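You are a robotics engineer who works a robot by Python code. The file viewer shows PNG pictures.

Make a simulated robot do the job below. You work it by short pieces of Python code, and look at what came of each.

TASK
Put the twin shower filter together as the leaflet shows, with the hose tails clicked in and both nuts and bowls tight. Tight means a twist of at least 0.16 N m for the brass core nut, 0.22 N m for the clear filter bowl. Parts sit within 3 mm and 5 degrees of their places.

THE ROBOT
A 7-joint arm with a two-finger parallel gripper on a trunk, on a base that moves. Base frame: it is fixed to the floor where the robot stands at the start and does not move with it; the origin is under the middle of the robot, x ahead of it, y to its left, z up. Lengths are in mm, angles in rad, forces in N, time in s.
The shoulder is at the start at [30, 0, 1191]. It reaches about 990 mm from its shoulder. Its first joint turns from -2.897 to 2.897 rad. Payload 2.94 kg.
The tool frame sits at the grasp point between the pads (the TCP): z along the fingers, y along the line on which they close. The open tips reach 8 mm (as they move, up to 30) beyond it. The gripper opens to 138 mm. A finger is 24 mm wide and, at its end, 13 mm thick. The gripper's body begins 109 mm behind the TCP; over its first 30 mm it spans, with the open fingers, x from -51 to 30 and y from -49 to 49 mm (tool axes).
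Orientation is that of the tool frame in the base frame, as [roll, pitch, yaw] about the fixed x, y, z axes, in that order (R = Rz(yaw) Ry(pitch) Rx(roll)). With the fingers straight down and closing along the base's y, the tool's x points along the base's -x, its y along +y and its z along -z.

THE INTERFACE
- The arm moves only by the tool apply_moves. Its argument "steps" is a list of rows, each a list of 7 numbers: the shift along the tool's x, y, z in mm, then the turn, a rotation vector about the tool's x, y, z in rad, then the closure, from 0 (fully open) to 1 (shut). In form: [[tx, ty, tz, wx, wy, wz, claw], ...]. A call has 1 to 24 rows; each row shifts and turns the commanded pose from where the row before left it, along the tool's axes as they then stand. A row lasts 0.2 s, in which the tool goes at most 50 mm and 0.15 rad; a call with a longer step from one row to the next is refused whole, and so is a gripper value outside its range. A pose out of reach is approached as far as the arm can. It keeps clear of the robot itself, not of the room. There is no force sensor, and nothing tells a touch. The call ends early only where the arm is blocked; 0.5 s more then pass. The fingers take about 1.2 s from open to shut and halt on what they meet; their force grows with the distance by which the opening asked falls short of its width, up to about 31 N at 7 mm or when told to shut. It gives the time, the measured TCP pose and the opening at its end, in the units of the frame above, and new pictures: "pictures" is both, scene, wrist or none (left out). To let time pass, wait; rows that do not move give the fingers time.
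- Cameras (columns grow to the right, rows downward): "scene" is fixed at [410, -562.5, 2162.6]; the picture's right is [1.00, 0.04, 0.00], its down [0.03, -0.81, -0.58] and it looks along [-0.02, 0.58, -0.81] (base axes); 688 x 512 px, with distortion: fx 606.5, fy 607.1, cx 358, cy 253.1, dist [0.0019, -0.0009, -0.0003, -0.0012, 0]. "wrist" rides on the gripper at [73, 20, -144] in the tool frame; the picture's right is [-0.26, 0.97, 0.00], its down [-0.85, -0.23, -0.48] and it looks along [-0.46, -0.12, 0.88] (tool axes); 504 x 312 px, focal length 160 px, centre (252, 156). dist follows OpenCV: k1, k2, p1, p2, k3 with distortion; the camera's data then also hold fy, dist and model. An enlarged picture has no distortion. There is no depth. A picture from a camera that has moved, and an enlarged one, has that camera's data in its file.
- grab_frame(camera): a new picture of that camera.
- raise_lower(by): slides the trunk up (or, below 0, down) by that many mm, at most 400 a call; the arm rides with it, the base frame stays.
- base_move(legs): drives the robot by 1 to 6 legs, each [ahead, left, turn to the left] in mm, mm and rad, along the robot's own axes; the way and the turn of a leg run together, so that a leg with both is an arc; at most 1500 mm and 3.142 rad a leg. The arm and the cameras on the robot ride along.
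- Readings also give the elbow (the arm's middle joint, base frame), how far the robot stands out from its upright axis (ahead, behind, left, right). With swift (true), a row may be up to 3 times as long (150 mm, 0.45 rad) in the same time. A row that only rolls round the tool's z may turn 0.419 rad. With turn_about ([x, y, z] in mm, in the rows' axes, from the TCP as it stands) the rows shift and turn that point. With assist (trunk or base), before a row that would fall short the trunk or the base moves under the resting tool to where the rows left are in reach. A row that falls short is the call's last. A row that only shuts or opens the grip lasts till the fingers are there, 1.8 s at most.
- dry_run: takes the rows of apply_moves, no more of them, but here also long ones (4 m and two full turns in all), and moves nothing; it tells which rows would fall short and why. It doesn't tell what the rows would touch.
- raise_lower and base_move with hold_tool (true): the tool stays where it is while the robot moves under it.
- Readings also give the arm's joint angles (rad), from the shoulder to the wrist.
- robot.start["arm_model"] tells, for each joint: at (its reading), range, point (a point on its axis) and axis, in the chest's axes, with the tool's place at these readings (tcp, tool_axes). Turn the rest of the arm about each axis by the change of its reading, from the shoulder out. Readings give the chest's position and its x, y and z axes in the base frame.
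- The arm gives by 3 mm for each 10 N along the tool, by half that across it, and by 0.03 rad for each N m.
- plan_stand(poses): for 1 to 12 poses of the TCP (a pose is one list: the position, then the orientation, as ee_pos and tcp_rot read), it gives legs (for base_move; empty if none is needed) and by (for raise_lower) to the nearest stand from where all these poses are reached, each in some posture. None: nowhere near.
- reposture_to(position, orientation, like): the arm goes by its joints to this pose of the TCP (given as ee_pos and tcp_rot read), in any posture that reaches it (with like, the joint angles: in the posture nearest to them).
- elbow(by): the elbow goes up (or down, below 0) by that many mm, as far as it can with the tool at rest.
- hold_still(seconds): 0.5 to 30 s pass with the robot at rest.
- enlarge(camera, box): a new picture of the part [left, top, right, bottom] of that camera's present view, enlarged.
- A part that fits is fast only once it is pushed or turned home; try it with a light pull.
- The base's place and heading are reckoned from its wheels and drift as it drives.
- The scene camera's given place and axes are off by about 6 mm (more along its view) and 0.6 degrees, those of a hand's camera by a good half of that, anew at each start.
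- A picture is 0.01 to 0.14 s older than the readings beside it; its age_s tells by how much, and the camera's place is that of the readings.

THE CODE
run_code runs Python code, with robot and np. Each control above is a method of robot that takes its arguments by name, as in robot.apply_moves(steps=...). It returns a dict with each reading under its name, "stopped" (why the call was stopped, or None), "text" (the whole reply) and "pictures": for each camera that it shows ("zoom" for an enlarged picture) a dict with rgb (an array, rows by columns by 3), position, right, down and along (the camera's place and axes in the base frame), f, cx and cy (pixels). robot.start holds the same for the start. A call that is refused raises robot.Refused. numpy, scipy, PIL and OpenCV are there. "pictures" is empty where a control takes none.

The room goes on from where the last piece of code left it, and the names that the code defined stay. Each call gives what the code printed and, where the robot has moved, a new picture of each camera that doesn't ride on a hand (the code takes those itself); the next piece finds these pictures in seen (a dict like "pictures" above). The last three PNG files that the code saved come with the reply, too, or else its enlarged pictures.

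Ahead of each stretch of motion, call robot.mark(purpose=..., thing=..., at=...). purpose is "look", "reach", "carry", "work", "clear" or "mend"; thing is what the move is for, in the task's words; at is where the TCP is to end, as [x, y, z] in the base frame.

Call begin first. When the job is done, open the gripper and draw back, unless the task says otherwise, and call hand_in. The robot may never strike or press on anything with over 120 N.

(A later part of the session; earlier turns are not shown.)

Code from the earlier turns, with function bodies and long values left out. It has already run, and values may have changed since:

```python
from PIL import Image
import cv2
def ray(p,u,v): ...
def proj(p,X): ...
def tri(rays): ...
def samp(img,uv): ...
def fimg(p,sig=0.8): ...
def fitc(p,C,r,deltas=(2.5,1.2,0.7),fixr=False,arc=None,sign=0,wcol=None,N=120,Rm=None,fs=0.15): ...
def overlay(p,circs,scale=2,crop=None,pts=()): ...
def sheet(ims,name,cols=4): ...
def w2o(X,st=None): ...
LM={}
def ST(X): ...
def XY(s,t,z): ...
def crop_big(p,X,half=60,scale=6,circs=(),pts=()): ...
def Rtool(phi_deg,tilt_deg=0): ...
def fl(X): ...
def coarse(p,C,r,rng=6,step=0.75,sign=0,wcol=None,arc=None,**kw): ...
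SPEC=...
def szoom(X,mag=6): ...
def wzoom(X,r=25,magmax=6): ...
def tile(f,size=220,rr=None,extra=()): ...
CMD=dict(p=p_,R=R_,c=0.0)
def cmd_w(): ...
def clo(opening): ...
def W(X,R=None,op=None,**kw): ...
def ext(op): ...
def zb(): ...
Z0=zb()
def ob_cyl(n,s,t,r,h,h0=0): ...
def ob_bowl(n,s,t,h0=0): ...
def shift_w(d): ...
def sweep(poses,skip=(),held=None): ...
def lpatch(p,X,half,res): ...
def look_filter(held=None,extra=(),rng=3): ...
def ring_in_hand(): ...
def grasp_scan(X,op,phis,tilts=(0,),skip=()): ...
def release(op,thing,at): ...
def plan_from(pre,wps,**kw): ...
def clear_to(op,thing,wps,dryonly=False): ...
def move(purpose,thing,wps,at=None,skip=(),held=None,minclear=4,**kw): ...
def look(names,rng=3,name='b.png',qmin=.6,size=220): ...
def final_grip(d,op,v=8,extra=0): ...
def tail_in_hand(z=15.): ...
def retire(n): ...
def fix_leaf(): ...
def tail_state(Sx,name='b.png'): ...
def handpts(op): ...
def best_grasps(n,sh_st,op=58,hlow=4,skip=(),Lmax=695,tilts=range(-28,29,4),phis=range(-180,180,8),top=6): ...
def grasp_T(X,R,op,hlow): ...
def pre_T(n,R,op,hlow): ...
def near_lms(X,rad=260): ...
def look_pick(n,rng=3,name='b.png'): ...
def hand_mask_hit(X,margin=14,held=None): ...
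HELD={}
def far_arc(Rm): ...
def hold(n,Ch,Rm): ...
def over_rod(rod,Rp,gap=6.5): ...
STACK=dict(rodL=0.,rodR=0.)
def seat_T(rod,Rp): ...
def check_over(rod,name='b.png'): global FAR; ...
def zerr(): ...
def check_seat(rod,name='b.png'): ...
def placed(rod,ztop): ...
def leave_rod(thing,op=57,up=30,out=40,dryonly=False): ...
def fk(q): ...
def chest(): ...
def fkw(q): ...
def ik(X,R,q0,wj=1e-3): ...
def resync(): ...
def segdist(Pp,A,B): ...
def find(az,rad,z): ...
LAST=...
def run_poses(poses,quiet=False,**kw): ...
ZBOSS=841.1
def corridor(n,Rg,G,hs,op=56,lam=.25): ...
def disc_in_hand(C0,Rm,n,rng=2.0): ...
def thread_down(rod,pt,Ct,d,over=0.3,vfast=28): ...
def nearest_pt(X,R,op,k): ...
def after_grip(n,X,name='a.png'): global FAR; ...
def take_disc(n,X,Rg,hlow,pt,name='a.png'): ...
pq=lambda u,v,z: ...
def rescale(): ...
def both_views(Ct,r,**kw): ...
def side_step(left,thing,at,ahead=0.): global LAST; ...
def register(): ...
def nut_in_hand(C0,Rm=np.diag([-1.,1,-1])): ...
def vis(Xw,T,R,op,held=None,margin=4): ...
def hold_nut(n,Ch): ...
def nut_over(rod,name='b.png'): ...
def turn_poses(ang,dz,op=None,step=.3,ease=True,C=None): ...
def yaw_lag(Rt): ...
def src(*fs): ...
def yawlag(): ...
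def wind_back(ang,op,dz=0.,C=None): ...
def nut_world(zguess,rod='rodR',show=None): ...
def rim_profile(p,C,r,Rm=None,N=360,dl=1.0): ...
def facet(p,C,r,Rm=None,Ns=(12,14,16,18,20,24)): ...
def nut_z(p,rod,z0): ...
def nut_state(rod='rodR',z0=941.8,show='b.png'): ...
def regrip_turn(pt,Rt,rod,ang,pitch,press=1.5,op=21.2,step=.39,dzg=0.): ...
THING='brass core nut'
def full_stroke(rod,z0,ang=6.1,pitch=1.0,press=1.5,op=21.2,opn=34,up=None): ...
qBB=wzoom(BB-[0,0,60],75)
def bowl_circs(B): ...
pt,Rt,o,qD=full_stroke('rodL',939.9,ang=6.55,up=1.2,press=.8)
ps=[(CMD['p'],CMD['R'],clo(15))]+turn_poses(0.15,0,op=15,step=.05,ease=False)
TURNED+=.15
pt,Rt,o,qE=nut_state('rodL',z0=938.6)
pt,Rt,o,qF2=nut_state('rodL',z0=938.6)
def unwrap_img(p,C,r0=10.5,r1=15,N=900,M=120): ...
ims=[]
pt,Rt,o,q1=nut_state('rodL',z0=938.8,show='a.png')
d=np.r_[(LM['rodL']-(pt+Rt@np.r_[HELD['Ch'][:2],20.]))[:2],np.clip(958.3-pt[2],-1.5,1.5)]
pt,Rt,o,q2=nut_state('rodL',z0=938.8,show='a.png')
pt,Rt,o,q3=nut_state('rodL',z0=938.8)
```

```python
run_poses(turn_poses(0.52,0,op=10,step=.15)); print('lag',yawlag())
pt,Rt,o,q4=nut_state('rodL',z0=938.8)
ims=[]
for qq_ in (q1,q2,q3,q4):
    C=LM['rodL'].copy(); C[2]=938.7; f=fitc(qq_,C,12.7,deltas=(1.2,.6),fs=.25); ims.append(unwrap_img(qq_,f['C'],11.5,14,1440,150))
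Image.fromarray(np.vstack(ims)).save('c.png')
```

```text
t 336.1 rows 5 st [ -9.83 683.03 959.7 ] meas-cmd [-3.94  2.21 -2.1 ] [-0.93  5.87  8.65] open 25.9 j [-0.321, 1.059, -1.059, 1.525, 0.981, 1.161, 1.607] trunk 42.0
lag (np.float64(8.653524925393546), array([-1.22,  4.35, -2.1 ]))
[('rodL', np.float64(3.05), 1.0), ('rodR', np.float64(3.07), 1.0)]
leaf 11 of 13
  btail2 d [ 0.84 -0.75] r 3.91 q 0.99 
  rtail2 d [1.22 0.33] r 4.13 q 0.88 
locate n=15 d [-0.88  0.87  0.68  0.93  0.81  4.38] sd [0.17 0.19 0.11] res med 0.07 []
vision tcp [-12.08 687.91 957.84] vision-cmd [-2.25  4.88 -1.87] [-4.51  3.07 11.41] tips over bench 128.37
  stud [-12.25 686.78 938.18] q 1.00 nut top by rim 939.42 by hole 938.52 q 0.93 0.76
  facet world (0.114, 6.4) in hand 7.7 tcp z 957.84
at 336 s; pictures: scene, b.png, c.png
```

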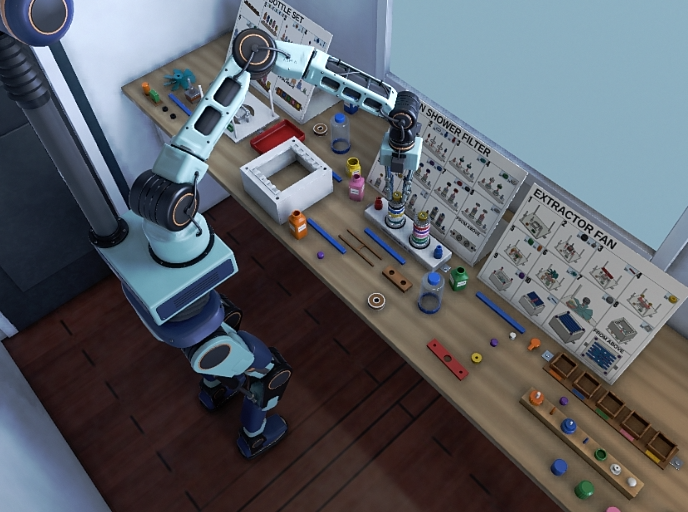

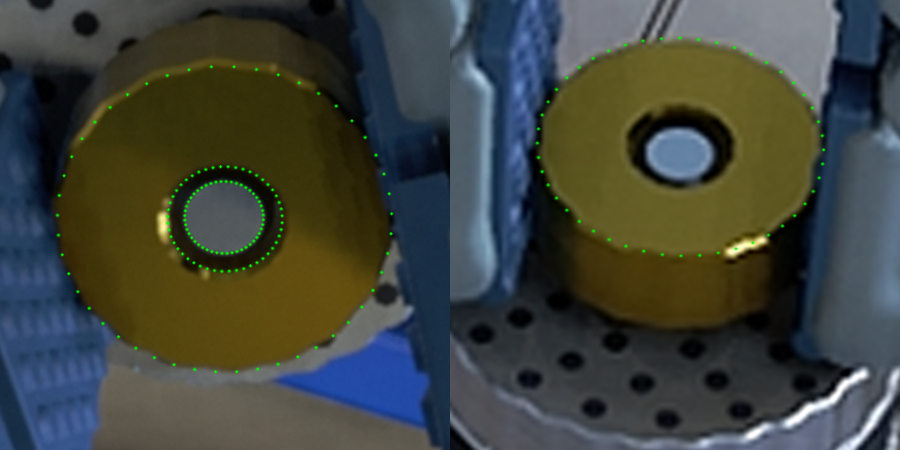

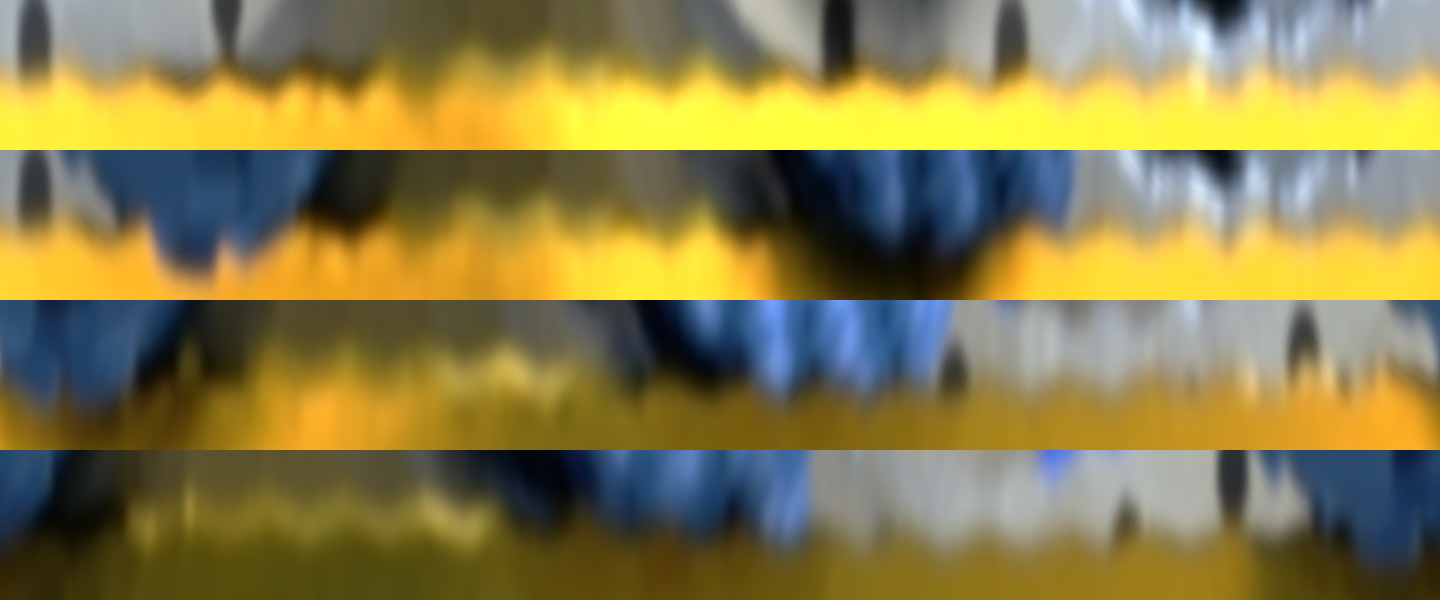

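```python
STACK['rodL']=938.9-ZBOSS; s_,t_,_=ST(LM['rodL']); ob_cyl('nutL',s_,t_,13,938.9-Z0,40); HELD.clear()
robot.mark(purpose='clear',thing=THING,at=fl(CMD['p']+[0,0,30]))
run_poses([(CMD['p'],CMD['R'],clo(38))]); print('lag',yawlag())
pt,Rt,o,q5=nut_state('rodL',z0=938.8)
C=LM['rodR'].copy(); C[2]=938.5; qq_=wzoom(C,22); o,f=nut_z(qq_,'rodR',938.5); print(facet(qq_,f[1]['C'],f[1]['r'],Ns=(18,)))
p0,R0=cmd_w(); print('phi',np.degrees(np.arctan2(-R0[1,0],-R0[0,0])))
p=szoom((LM['rodL']+LM['rodR'])/2-[0,0,30],6); Image.fromarray(cv2.resize(np.asarray(p['rgb']).astype('uint8'),None,fx=2,fy=2,interpolation=cv2.INTER_CUBIC)).save('c.png')
```

```text
t 336.6 rows 1 st [ -9.83 683.03 959.7 ] meas-cmd [-2.67  5.18 -2.5 ] [ 0.3  -3.72 -0.34] open 37.6 j [-0.326, 1.059, -1.063, 1.531, 0.984, 1.152, 1.614] trunk 42.0
lag (np.float64(-0.3426528964596934), array([ 1.78,  5.55, -2.5 ]))
[('rodL', np.float64(3.08), 1.0), ('rodR', np.float64(3.08), 1.0)]
leaf 2 of 13
  btail2 d [ 1.54 -1.95] r 3.90 q 0.99 
  rtail2 d [ 0.71 -2.25] r 4.16 q 0.88 
locate n=6 d [ 0.35  1.96 -0.67  0.39 -1.01 -0.51] sd [0.2  0.19 0.17] res med 0.05 []
vision tcp [-11.08 688.84 957.89] vision-cmd [-1.26  5.81 -1.81] [ 2.81 -2.32 -3.02] tips over bench 128.49
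  stud [-12.17 686.73 938.18] q 1.00 nut top by rim 938.75 by hole 938.47 q 0.93 0.82
  facet world (0.111, 6.9) in hand 9.0 tcp z 957.89
  stud [ 81.88 686.04 938.17] q 0.95 nut top by rim 938.62 by hole 938.58 q 0.89 0.97
{18: (0.103, 10.4)}
phi -101.94875803394382
at 337 s; pictures: scene, b.png, c.png
```

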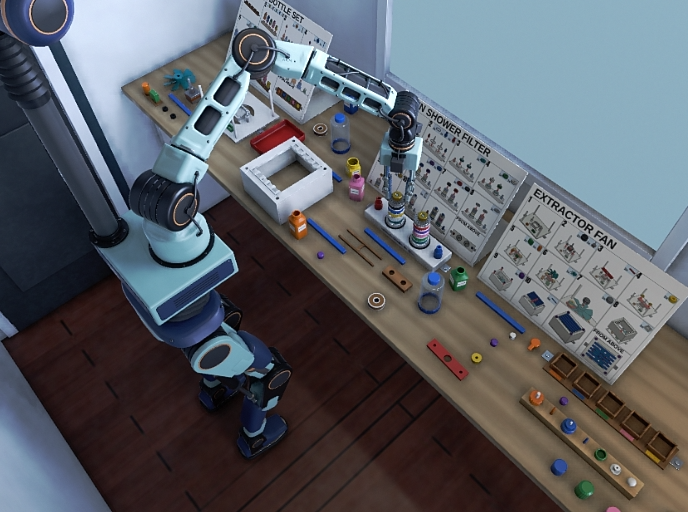

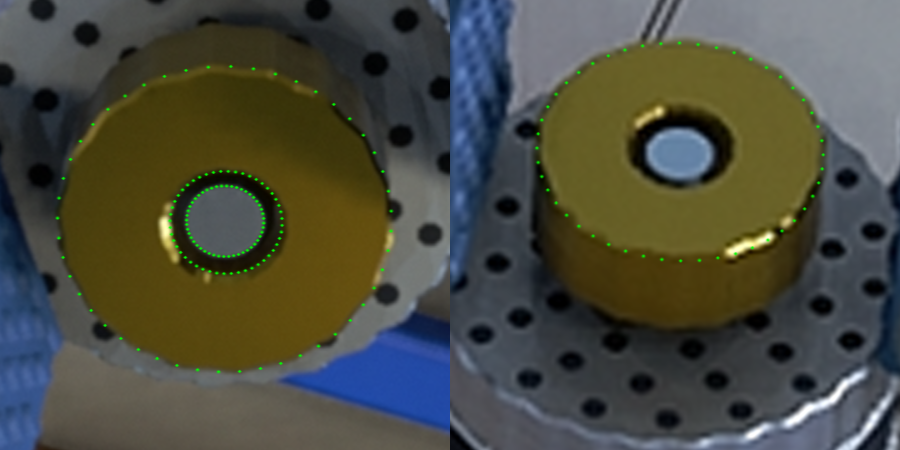

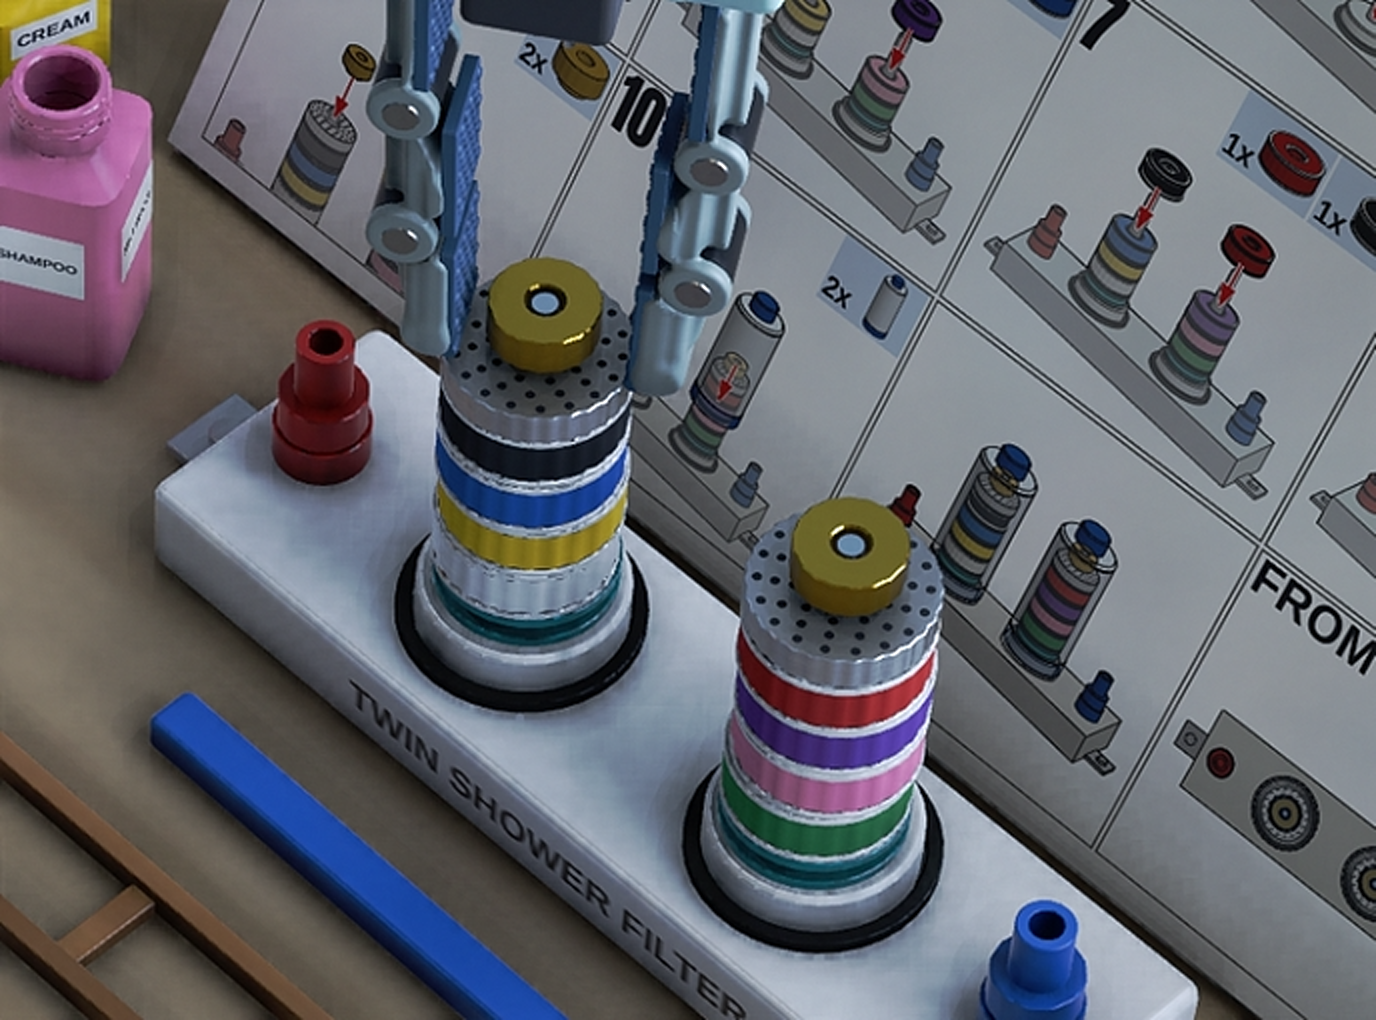

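```python
p0,R0=cmd_w(); off=pt-p0; off[2]=-1.5; off[:2]*=.75
Rn=Rtool(-48); T=LM['rodR'].copy(); T[2]=959.3; T=T-off
wps=[W(p0+[0,0,27],Rtool(-92),b=14),W(T+[0,0,27],Rtool(-56),b=14),W(T,Rn,v=14)]
move('reach','brass core nut',wps,skip=('nutL','nutR','rodL','rodR','stackL','stackR'))
hold_ch=np.array([0.3,-0.35,20.])
pt,Rt,o,q1=nut_state('rodR',z0=938.6,show='a.png'); print('rod in tool',Rt.T@(LM['rodR']-pt))
```

```text
reach 11 [('rtail2', (73.5, 0)), ('btail2', (80.4, 10)), ('leaf', (91.2, 10)), ('bossR', (91.5, 10))]
t 339.2 rows 11 st [ 82.77 681.72 960.8 ] meas-cmd [-4.2  2.7 -2.7] [ 1.77 -1.89  0.08] open 37.6 j [-0.052, 1.042, -0.911, 1.37, 0.852, 1.138, 0.644] trunk 42.0
[('rodL', np.float64(3.06), 1.0), ('rodR', np.float64(3.11), 1.0)]
leaf 13 of 13
  btail2 d [-0.96 -1.07] r 3.88 q 1.00 
locate n=16 d [ 1.31 -0.1   0.34  1.36 -0.64 -0.6 ] sd [0.16 0.16 0.14] res med 0.05 []
vision tcp [ 78.64 686.35 959.44] vision-cmd [-4.13  4.63 -1.36] [ 1.71 -0.49  0.56] tips over bench 130.04
  stud [ 81.76 686.1  938.17] q 0.81 nut top by rim 939.52 by hole 939.60 q 0.97 0.88
  facet world (0.111, 11.6) in hand 19.6 tcp z 959.44
rod in tool [-3.19 -0.15 21.27]
at 339 s; pictures: scene, a.png
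```

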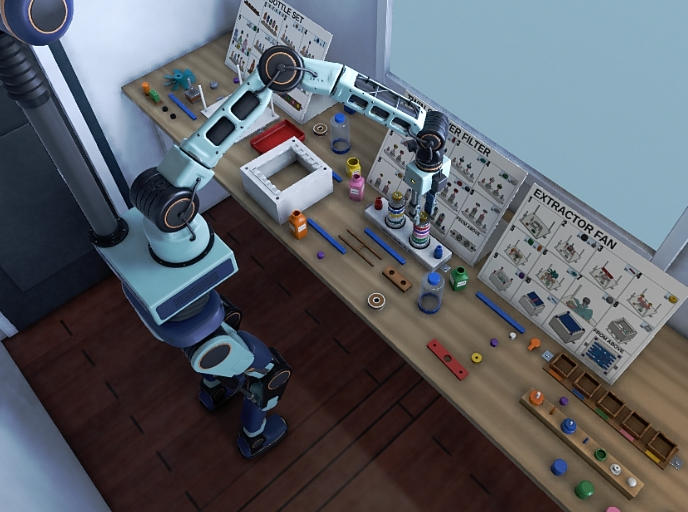

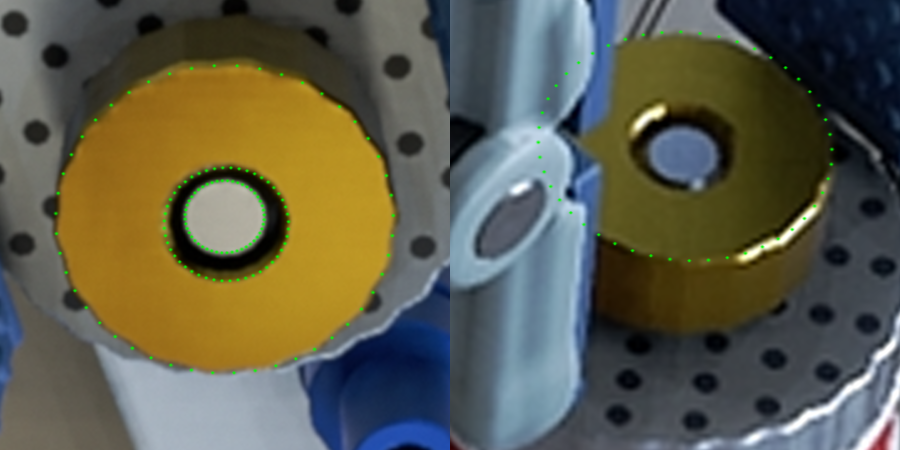

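```python
d=np.r_[(LM['rodR']-(pt+Rt@hold_ch))[:2],0]; print(ST(d))
robot.mark(purpose='work',thing=THING,at=fl(shift_w(d)))
pre=[(shift_w(d),CMD['R'],clo(32)),(shift_w(d),CMD['R'],clo(10))]
sv=CMD['p'].copy(); CMD['p']=shift_w(d); tp=turn_poses(0.87,0,op=10,step=.15,C=np.r_[hold_ch[:2],0]); CMD['p']=sv
run_poses(pre+tp); print('lag',yawlag())
hold_nut('nutA',[.3,-.35,20.5])
pt,Rt,o,q2=nut_state('rodR',z0=938.6)
```

```text
[3.49 0.02 0.  ]
t 341.7 rows 9 st [ 86.4  681.38 960.8 ] meas-cmd [-2.68  2.48 -3.1 ] [-0.13  7.66  9.07] open 25.6 j [-0.087, 1.114, -1.035, 1.351, 0.965, 1.22, 1.454] trunk 42.0
lag (np.float64(9.071847298092408), array([-0.14,  3.64, -3.1 ]))
[('rodL', np.float64(3.04), 1.0)]
leaf 12 of 12
  rtail2 d [ 0.06 -0.87] r 4.09 q 0.82 
locate n=14 d [ 0.91  0.63  0.91 -0.09 -0.48  0.54] sd [0.24 0.18 0.11] res med 0.03 []
vision tcp [ 83.83 684.83 959.32] vision-cmd [-2.57  3.44 -1.48] [-4.75  4.52  8.52] tips over bench 129.85
  stud [ 81.81 686.06 938.17] q 0.99 nut top by rim 939.39 by hole 938.21 q 0.98 0.95
  facet world (0.105, 4.8) in hand 2.2 tcp z 959.32
at 342 s; pictures: scene, b.png
```

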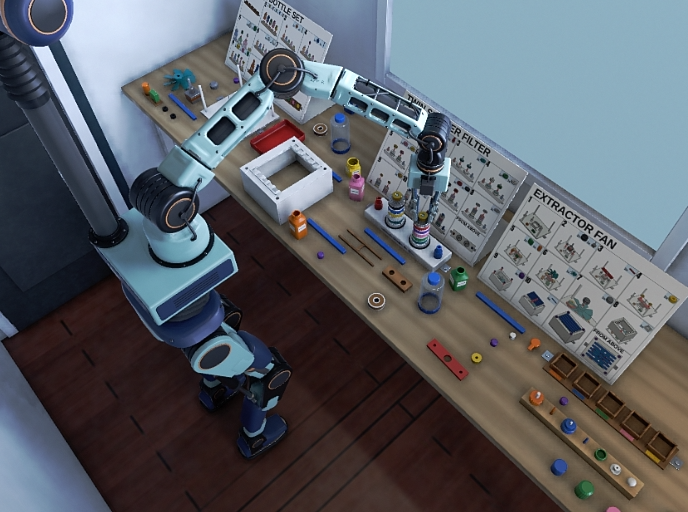

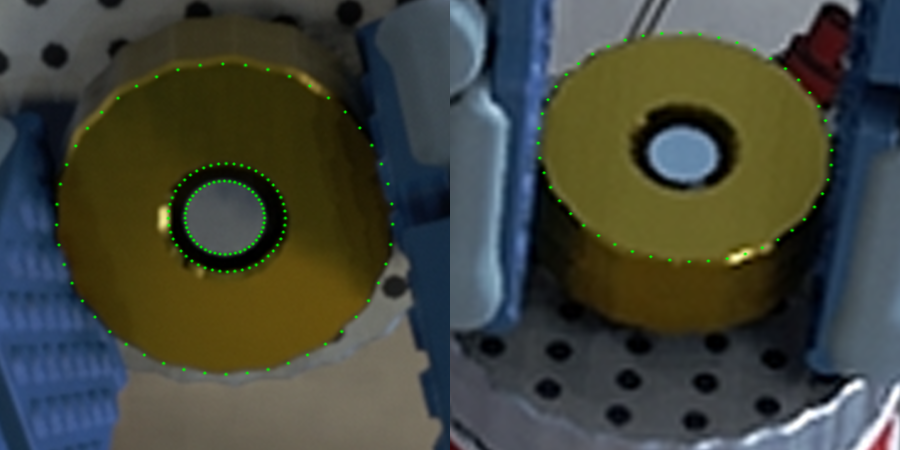

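```python
BA=XY(226,572,925.5)
pA=szoom(BA-[0,0,60],6); qA_=wzoom(BA-[0,0,50],70); qk=wzoom(BA,22)
blue=np.array([1,0,-1.])
def knob_fit(p,C,r=14.2,rng=6):
    C1=coarse(p,C,r,rng); return fitc(p,C1,r,deltas=(1.6,1.0,.7),fs=.25)
f_s=knob_fit(pA,BA); f_w=knob_fit(qk,BA)
X,e=tri([ray(pA,*proj(pA,f_s['C'])),ray(qk,*proj(qk,f_w['C']))]); print(ST(f_s['C']),f_s['r'],f_s['q'],ST(f_w['C']),f_w['r'],f_w['q'],'tri',ST(X),e)
sheet([tile(f_s,450),tile(f_w,450)],'a.png',2)
def bowl_circs(B): return [(B,14.3),(B-[0,0,14],28.5),(np.r_[B[:2],zb()],30),(np.r_[B[:2],zb()+12],30)]
Image.fromarray(overlay(qA_,bowl_circs(X),2.5)).save('b.png')
Image.fromarray(crop_big(pA,X-[0,0,62],150,3.5,bowl_circs(X))).save('c.png')
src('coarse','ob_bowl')
```

```text
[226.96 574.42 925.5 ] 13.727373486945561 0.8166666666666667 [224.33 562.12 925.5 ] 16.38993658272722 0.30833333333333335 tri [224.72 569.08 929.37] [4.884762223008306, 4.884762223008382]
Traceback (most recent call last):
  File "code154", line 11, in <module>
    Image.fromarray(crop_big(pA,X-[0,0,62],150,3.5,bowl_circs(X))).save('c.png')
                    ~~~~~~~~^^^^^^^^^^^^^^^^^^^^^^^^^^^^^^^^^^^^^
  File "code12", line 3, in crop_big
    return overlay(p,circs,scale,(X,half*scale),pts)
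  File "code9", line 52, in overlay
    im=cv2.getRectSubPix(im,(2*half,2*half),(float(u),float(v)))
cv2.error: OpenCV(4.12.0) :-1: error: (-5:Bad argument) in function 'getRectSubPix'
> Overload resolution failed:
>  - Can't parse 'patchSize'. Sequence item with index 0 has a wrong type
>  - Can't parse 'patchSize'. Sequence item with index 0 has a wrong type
at 342 s; pictures: a.png, b.png
```

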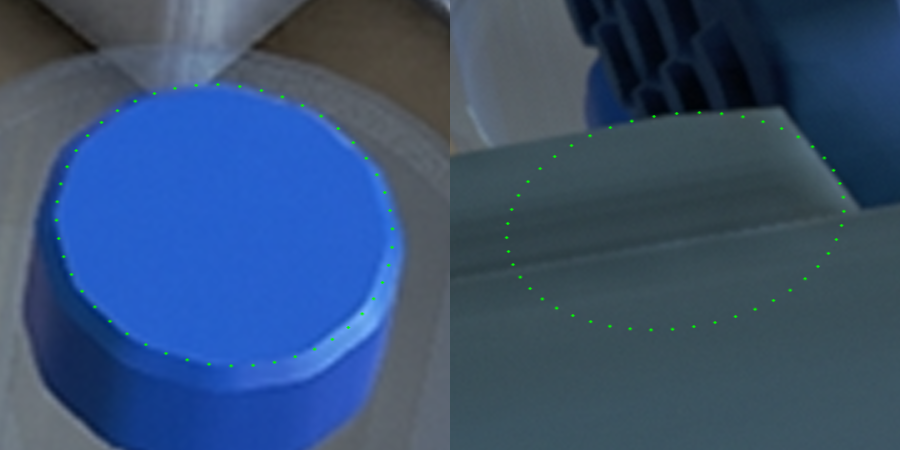

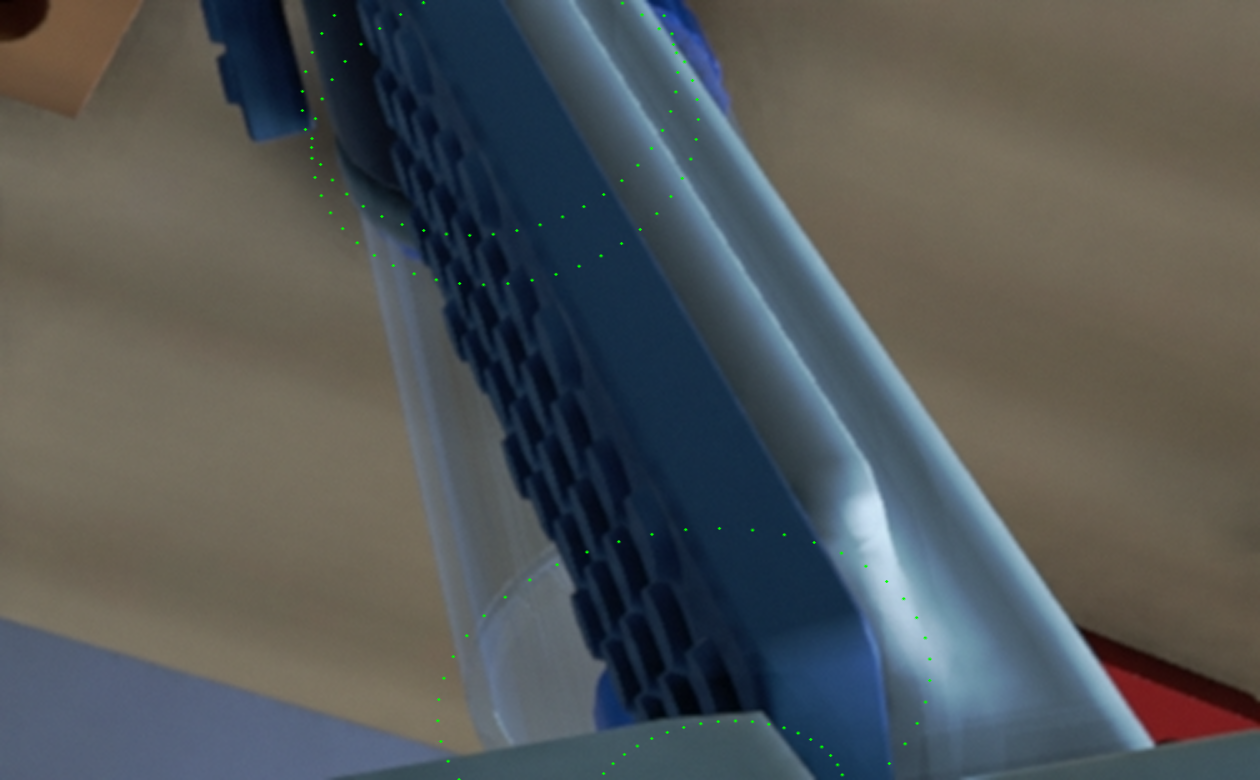

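```python
BB=XY(-353,787.6,925.5); pB=szoom(BB-[0,0,60],6)
f_s=knob_fit(pB,BB,13.7); f_w=knob_fit(qBB,BB,13.7)
XB,e=tri([ray(pB,*proj(pB,f_s['C'])),ray(qBB,*proj(qBB,f_w['C']))]); print(ST(f_s['C']),f_s['r'],f_s['q'],ST(f_w['C']),f_w['r'],f_w['q'],'tri',ST(XB),e)
sheet([tile(f_s,450),tile(f_w,450)],'a.png',2)
def bowl_circs(B): return [(B,13.7),(B-[0,0,13],15),(B-[0,0,13],28.5),(np.r_[B[:2],zb()],30),(np.r_[B[:2],zb()+12],30)]
Image.fromarray(overlay(qBB,bowl_circs(XB),2.5)).save('b.png')
fA=knob_fit(pA,np.r_[BA[:2],XB[2]],13.7); XA=fA['C']; print('A',ST(XA),fA['r'],fA['q'])
sheet([crop_big(pA,XA-[0,0,62],140,3,bowl_circs(XA)),crop_big(pB,XB-[0,0,62],140,3,bowl_circs(XB))],'c.png',2)
```

```text
[-354.46  788.91  925.5 ] 13.45724062327909 0.6583333333333333 [-354.95  786.73  925.5 ] 13.732971755592027 0.525 tri [-351.14  786.08  929.31] [0.08920004458021948, 0.08920004458031083]
A [228.33 572.31 929.31] 13.66166289651182 0.8583333333333333
at 342 s; pictures: a.png, b.png, c.png
```

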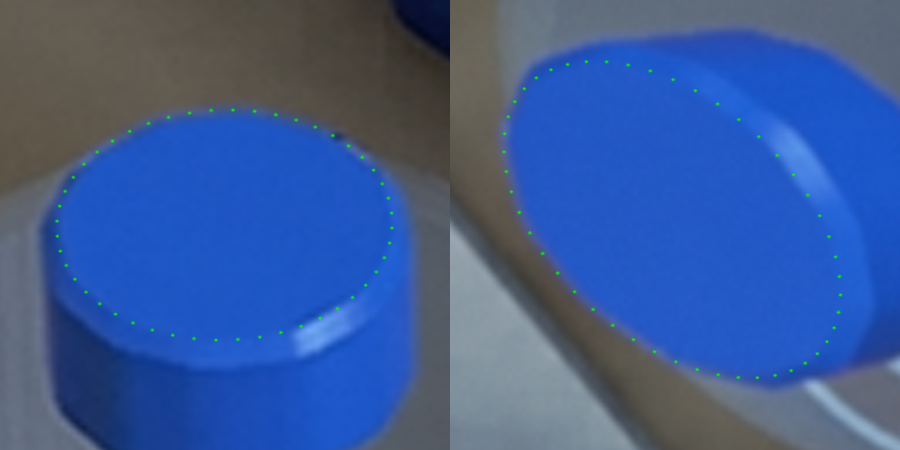

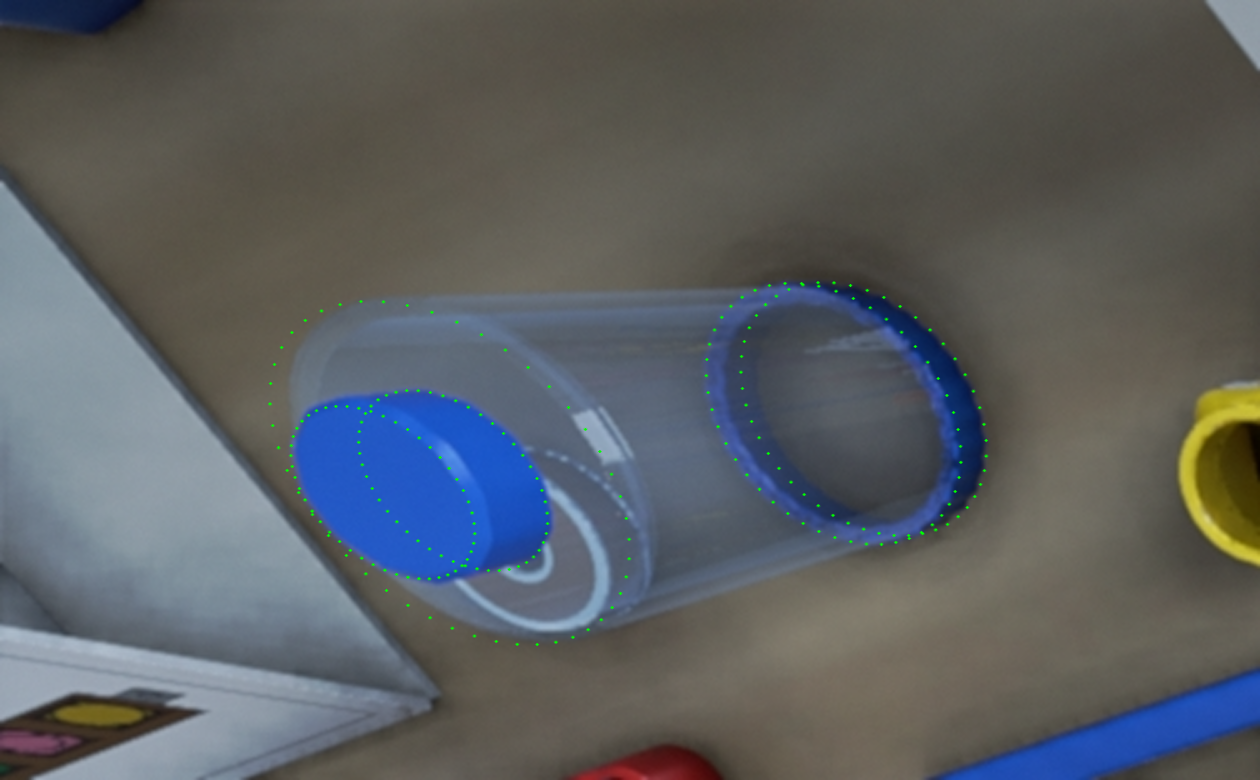

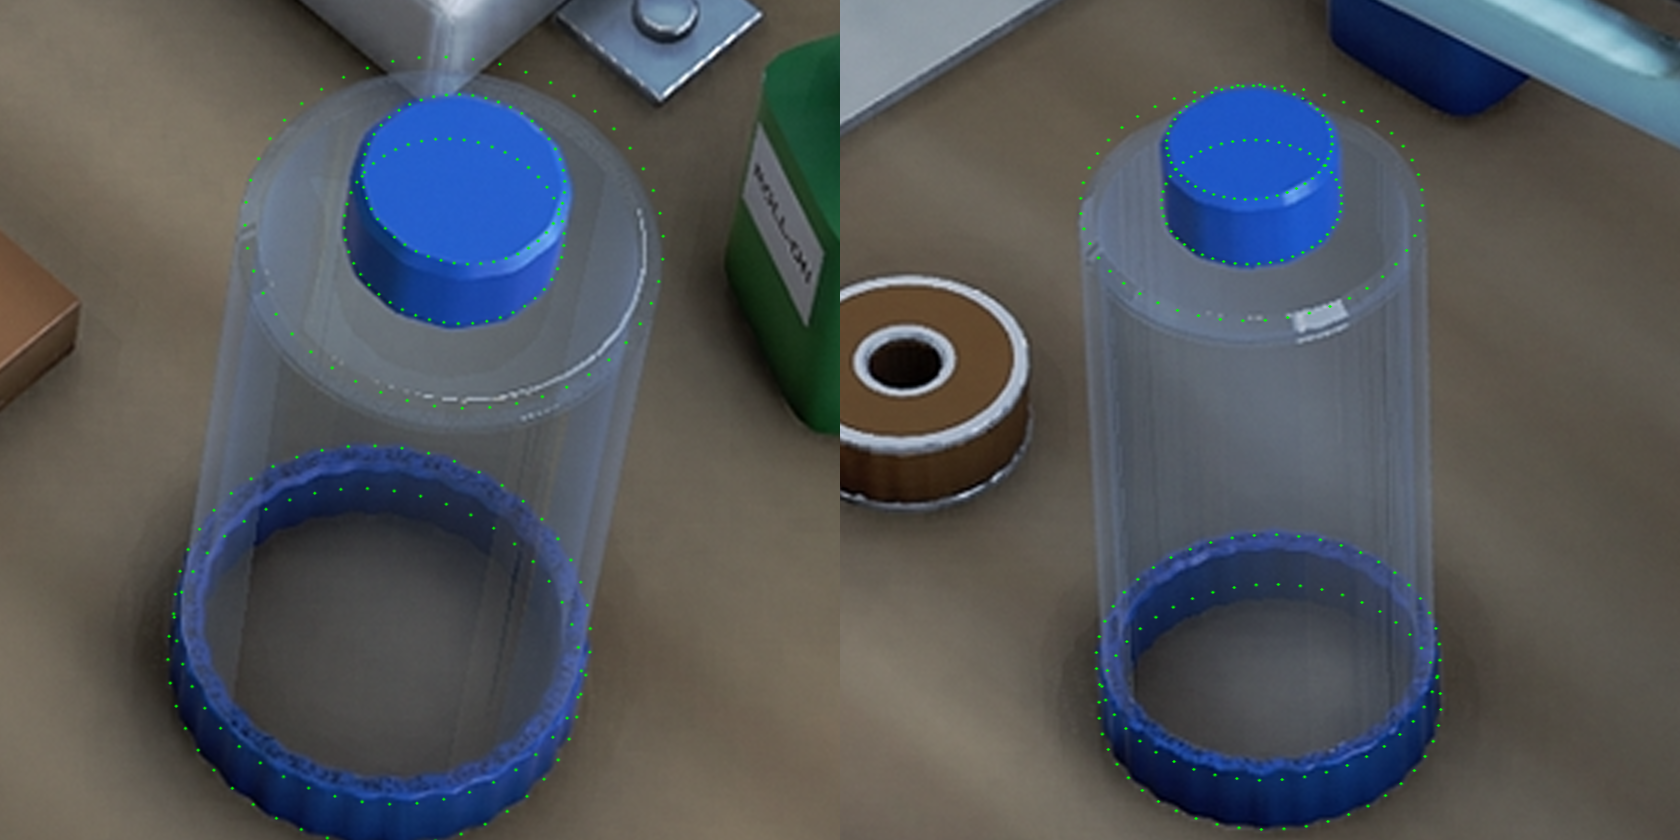

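```python
LM['bowlA']=XA.copy(); LM['bowlB']=XB.copy()
for k in ('bowlA','bowlB'): SPEC[k]=(13.65,dict(deltas=(1.2,.8,.6),fs=.25))
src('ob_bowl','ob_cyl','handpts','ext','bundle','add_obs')
print([(o_,round(float(ext(o_)),1)) for o_ in (26,38,57,68,76)])
ZSH=XA[2]-13
X=XA.copy(); X[2]=ZSH-26
grasp_scan(X,76,(-30,0,20,45,70,90,120),skip=('bowlA',))
X=XB.copy(); X[2]=ZSH-26
grasp_scan(X,76,(-30,0,20,45,70,90,120),skip=('bowlB',))
```

```text
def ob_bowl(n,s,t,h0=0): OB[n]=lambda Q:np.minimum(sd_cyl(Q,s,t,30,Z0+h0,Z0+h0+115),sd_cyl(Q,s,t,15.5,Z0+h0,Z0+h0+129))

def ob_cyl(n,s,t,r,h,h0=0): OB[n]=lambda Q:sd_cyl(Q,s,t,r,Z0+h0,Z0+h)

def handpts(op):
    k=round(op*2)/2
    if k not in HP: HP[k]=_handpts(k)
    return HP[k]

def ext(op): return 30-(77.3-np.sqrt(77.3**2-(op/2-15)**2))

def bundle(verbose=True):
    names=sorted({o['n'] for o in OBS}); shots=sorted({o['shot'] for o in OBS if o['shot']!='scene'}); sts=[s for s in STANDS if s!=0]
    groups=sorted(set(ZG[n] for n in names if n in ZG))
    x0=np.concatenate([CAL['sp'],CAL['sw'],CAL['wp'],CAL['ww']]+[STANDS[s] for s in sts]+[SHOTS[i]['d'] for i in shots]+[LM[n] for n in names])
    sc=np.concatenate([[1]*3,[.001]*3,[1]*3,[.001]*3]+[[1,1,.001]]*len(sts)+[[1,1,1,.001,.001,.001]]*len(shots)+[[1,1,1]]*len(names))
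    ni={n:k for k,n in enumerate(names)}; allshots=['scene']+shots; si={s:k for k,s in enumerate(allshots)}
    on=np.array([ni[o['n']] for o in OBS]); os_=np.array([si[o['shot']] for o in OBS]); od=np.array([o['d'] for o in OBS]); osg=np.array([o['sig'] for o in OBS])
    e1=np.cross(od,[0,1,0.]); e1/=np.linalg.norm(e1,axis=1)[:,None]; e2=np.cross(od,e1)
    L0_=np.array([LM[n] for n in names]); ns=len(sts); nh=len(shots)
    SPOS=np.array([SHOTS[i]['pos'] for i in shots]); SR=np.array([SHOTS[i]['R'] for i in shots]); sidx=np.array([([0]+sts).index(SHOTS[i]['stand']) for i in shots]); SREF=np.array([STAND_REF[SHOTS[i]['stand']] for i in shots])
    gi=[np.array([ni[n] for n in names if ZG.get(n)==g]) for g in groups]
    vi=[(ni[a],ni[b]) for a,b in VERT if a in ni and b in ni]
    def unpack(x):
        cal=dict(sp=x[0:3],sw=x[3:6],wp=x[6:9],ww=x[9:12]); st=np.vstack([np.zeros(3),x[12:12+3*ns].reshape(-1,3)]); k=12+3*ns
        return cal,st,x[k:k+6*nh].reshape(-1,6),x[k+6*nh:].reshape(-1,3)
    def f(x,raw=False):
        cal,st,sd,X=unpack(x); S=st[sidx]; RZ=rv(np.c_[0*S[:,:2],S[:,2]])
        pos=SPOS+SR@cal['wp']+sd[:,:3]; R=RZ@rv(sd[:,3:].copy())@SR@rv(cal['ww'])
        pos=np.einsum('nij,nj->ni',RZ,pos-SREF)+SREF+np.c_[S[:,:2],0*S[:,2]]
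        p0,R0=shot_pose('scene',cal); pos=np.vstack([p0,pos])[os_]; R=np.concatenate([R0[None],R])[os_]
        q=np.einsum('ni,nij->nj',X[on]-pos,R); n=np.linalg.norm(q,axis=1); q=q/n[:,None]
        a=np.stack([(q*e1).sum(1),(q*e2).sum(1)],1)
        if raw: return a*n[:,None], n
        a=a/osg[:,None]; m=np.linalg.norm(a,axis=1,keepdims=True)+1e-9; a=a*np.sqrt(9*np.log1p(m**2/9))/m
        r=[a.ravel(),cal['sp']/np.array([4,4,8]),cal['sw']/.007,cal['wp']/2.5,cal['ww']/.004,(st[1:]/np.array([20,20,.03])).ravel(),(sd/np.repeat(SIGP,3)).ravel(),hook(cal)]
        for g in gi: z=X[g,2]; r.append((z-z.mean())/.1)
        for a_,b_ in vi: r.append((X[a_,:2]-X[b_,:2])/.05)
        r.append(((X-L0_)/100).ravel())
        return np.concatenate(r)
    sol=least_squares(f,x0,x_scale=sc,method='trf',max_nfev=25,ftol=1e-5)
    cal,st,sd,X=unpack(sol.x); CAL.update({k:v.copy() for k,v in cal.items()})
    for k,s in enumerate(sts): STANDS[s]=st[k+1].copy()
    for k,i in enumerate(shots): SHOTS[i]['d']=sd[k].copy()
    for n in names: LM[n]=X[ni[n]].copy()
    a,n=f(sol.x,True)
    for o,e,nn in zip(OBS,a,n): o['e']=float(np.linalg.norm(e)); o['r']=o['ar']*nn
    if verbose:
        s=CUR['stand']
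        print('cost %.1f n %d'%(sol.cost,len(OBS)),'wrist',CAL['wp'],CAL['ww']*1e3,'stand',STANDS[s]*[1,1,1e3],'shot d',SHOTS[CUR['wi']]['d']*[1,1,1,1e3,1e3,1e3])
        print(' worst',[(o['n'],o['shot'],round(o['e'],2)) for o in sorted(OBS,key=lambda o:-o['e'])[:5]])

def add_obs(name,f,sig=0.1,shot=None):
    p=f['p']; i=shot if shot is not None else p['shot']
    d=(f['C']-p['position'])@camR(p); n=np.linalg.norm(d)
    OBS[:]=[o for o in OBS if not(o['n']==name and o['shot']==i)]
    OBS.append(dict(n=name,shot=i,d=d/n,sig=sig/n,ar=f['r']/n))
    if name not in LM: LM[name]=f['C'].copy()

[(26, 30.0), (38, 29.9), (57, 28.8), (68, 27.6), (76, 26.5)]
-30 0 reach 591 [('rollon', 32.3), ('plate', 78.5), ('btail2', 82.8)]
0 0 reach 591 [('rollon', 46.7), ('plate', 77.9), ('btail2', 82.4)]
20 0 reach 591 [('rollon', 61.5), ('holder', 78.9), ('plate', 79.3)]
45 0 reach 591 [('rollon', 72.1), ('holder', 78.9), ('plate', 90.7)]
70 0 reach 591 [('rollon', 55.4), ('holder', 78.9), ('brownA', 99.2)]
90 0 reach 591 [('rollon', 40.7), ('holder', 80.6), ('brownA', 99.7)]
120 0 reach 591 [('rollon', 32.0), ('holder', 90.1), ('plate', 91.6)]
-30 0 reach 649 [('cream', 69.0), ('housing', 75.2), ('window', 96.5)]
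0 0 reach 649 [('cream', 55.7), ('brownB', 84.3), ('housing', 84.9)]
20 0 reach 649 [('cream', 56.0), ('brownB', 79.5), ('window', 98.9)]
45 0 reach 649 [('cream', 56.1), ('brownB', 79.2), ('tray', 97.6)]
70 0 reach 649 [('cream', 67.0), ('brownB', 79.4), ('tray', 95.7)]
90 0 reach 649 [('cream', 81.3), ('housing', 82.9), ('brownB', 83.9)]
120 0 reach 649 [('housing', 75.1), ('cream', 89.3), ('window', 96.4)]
at 342 s; pictures: none, as the robot has not moved
```

```python
HELD.clear(); THING='clear filter bowl'
s_,t_,_=ST(XA); ob_bowl('bowlA',s_,t_,1); s_,t_,_=ST(XB); ob_bowl('bowlB',s_,t_,1)
p0,R0=cmd_w(); Rg=Rtool(45); Tg=np.r_[XA[:2],ZSH-26+ext(57)]; off=XY(-2.5,3.2,-1.5)
clear_to(40,'brass core nut',[W(p0+[0,0,1],v=3)],dryonly=True)
pre=[(CMD['p'],CMD['R'],clo(40))]
wps=[W(p0+[0,0,34],Rtool(-84),op=46,b=18),W(Tg-off+[0,0,75],Rtool(28),op=76,b=30),W(Tg-off+[0,0,31],Rg)]
ps=plan_from(pre,wps); print(len(ps),sweep(ps,skip=('nutR','rodR','stackR')),sweep(ps[3:]) if 0 else '')
robot.mark(purpose='clear',thing='brass core nut',at=fl(w2o(p0+[0,0,34])))
run_poses(ps[:1]); print('lag',yawlag())
robot.mark(purpose='reach',thing=THING,at=fl(w2o(Tg)))
run_poses(ps[1:])
pt,Rt=look_filter(extra=['btail2','rtail2','brownA','ynut'])
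qk=wzoom(XA,34); f_w=knob_fit(qk,XA,13.65,rng=4); print('knob',ST(f_w['C']),f_w['r'],f_w['q'],'map',ST(XA))
Image.fromarray(overlay(qk,[f_w,(f_w['C']-[0,0,13],28.5)],2)).save('b.png')
```

```text
clear 2 [('nutR', (-1.5, 0)), ('rodR', (5.6, 0)), ('stackR', (7.0, 0)), ('stackL', (46.1, 0))]
22 [('bowlA', (11.6, 21)), ('stackL', (46.1, 0)), ('nutL', (51.2, 0)), ('rodL', (59.5, 0))] 
t 342.3 rows 1 st [ 86.4  681.38 960.8 ] meas-cmd [-1.83  3.61 -1.6 ] [0.07 0.59 0.08] open 39.4 j [-0.091, 1.114, -1.037, 1.353, 0.969, 1.213, 1.461] trunk 42.0
lag (np.float64(0.07568797902866149), array([ 1.26,  3.84, -1.6 ]))
t 346.8 rows 21 st [230.83 569.11 951.63] meas-cmd [-2.52  3.01 -3.13] [1.74 4.7  2.1 ] open 75.7 j [0.417, 0.932, -0.604, 1.381, 0.571, 1.007, -1.152] trunk 42.0
[('rodL', np.float64(3.07), 0.98), ('rodR', np.float64(3.03), 0.97)]
leaf 7 of 10
  rtail2 d [ 2.01 -2.61] r 3.86 q 0.97 
  brownA d [ 1.08 -1.54] r 19.33 q 1.00 
  ynut d [ 0.49 -1.4 ] r 3.56 q 1.00 
locate n=12 d [ 0.09  1.21  0.55  1.67 -1.11 -1.09] sd [0.2  0.19 0.14] res med 0.08 []
vision tcp [228.29 572.13 948.68] vision-cmd [-2.54  3.02 -2.94] [-1.54  2.96  2.77] tips over bench 122.64
knob [228.46 572.23 929.31] 13.75361758803361 0.8 map [228.33 572.31 929.31]
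at 347 s; pictures: scene, b.png
```

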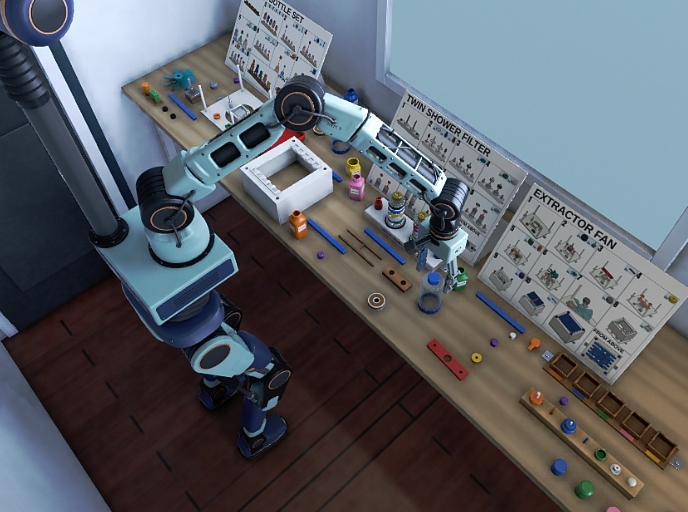

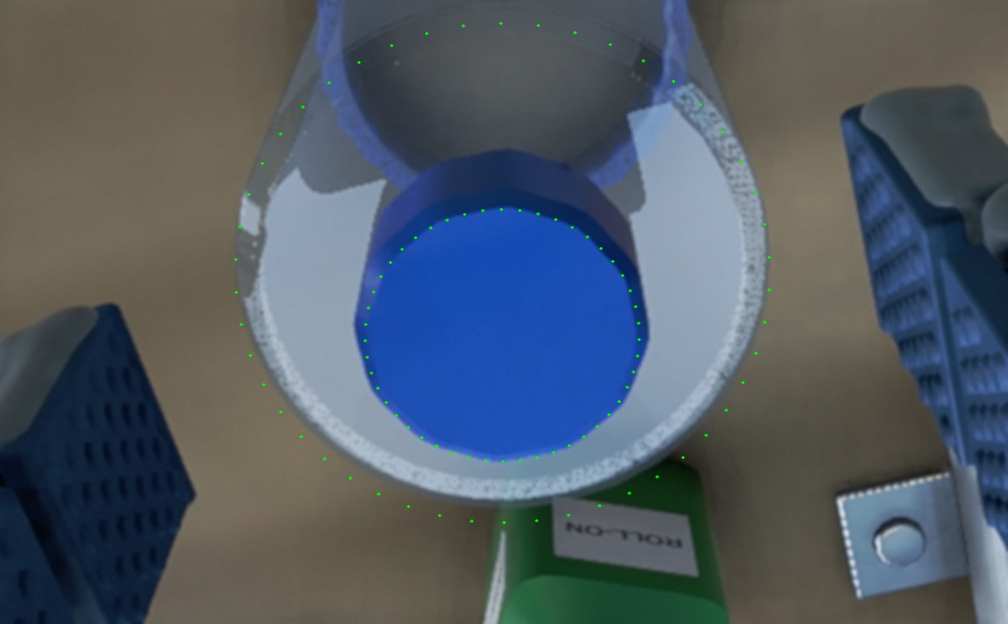

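```python
XA=(XA+f_w['C'])/2; Tg=np.r_[XA[:2],ZSH-29+ext(57)]; Tg[:2]-=(Rt@np.array([.2,-.3,15]))[:2]; d=Tg-pt; print(ST(d))
move('reach',THING,[W(cmd_w()[0]+d,op=68,v=16)],skip=('bowlA',))
pt,Rt=look_filter(extra=['rtail2','brownA','ynut'])
print('axis in tool at pads',Rt.T@(np.r_[XA[:2],pt[2]-15]-pt))
qk=wzoom(XA,40); f_w=knob_fit(qk,XA,13.65,rng=3); print('knob',ST(f_w['C']),f_w['r'],f_w['q'],'map',ST(XA))
p=szoom(XA-[0,0,50],6)
sheet([overlay(qk,[f_w],2),crop_big(p,XA-[0,0,50],156,2,[(XA,13.7)])],'b.png',2)
```

```text
[ -0.15   0.36 -32.56]
reach 3 [('rollon', (74.5, 2)), ('holder', (81.5, 2)), ('plate', (94.4, 2)), ('redplate', (104.2, 2))]
t 347.7 rows 3 st [230.67 569.47 919.07] meas-cmd [-1.8   2.23 -3.97] [1.74 4.7  2.1 ] open 67.5 j [0.433, 0.981, -0.574, 1.382, 0.588, 0.953, -1.161] trunk 42.0
[('rodR', np.float64(3.07), 0.93)]
leaf 3 of 7
  rtail2 d [ 1.28 -2.31] r 3.85 q 0.89 
  brownA d [ 0.82 -1.57] r 19.33 q 0.93 
  ynut d [ 0.22 -1.59] r 3.59 q 0.80 
locate n=7 d [ 0.58  1.61  0.48 -0.1  -0.19 -0.68] sd [0.21 0.2  0.18] res med 0.05 []
vision tcp [227.71 572.54 916.08] vision-cmd [-2.96  3.07 -2.99] [-0.57  3.46  2.06] tips over bench 88.89
axis in tool at pads [ 0.27 -0.73 15.  ]
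knob [228.36 572.04 929.31] 13.641300866863881 0.8 map [228.39 572.27 929.31]
at 348 s; pictures: scene
```

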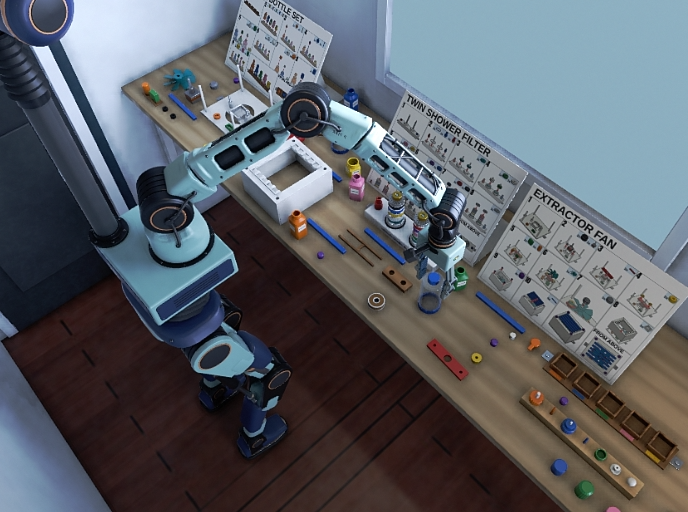

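```python
run_poses([(shift_w(Rt@np.array([0,-.4,0])),CMD['R'],clo(51.5))])
pt,Rt=look_filter(extra=['rtail2','brownA','ynut'])
qk=wzoom(XA-[0,0,50],75); qk2=wzoom(XA,22); f_w=knob_fit(qk2,XA,13.65,rng=3); print('knob',ST(f_w['C']),f_w['r'],f_w['q'],'map',ST(XA),'in tool',Rt.T@(f_w['C']-pt))
p=szoom(XA-[0,0,62],6)
Image.fromarray(overlay(qk,bowl_circs(XA),2.5)).save('a.png')
Image.fromarray(crop_big(p,XA-[0,0,62],170,3,bowl_circs(XA))).save('b.png')
```

```text
t 348.8 rows 1 st [231.07 569.47 919.07] meas-cmd [-2.76  3.78 -3.37] [1.8  1.87 2.1 ] open 56.6 j [0.435, 0.981, -0.574, 1.381, 0.588, 0.955, -1.161] trunk 42.0
[('rodR', np.float64(3.08), 0.92)]
leaf 3 of 7
  rtail2 d [ 0.12 -0.75] r 3.83 q 0.95 
  brownA d [ 0.09 -0.53] r 19.41 q 0.91 
  ynut d [ 0.8  -0.24] r 3.62 q 0.95 
locate n=7 d [ 0.13  0.21 -0.45  1.23 -0.02 -0.8 ] sd [0.2  0.19 0.15] res med 0.07 []
vision tcp [228.37 572.94 917.3 ] vision-cmd [-2.7   3.47 -1.76] [0.02 2.88 2.38] tips over bench 88.96
knob [229.11 571.79 929.31] 13.672081970822052 0.8166666666666667 map [228.39 572.27 929.31] in tool [  1.16  -0.7  -12.01]
at 349 s; pictures: scene, a.png, b.png
```

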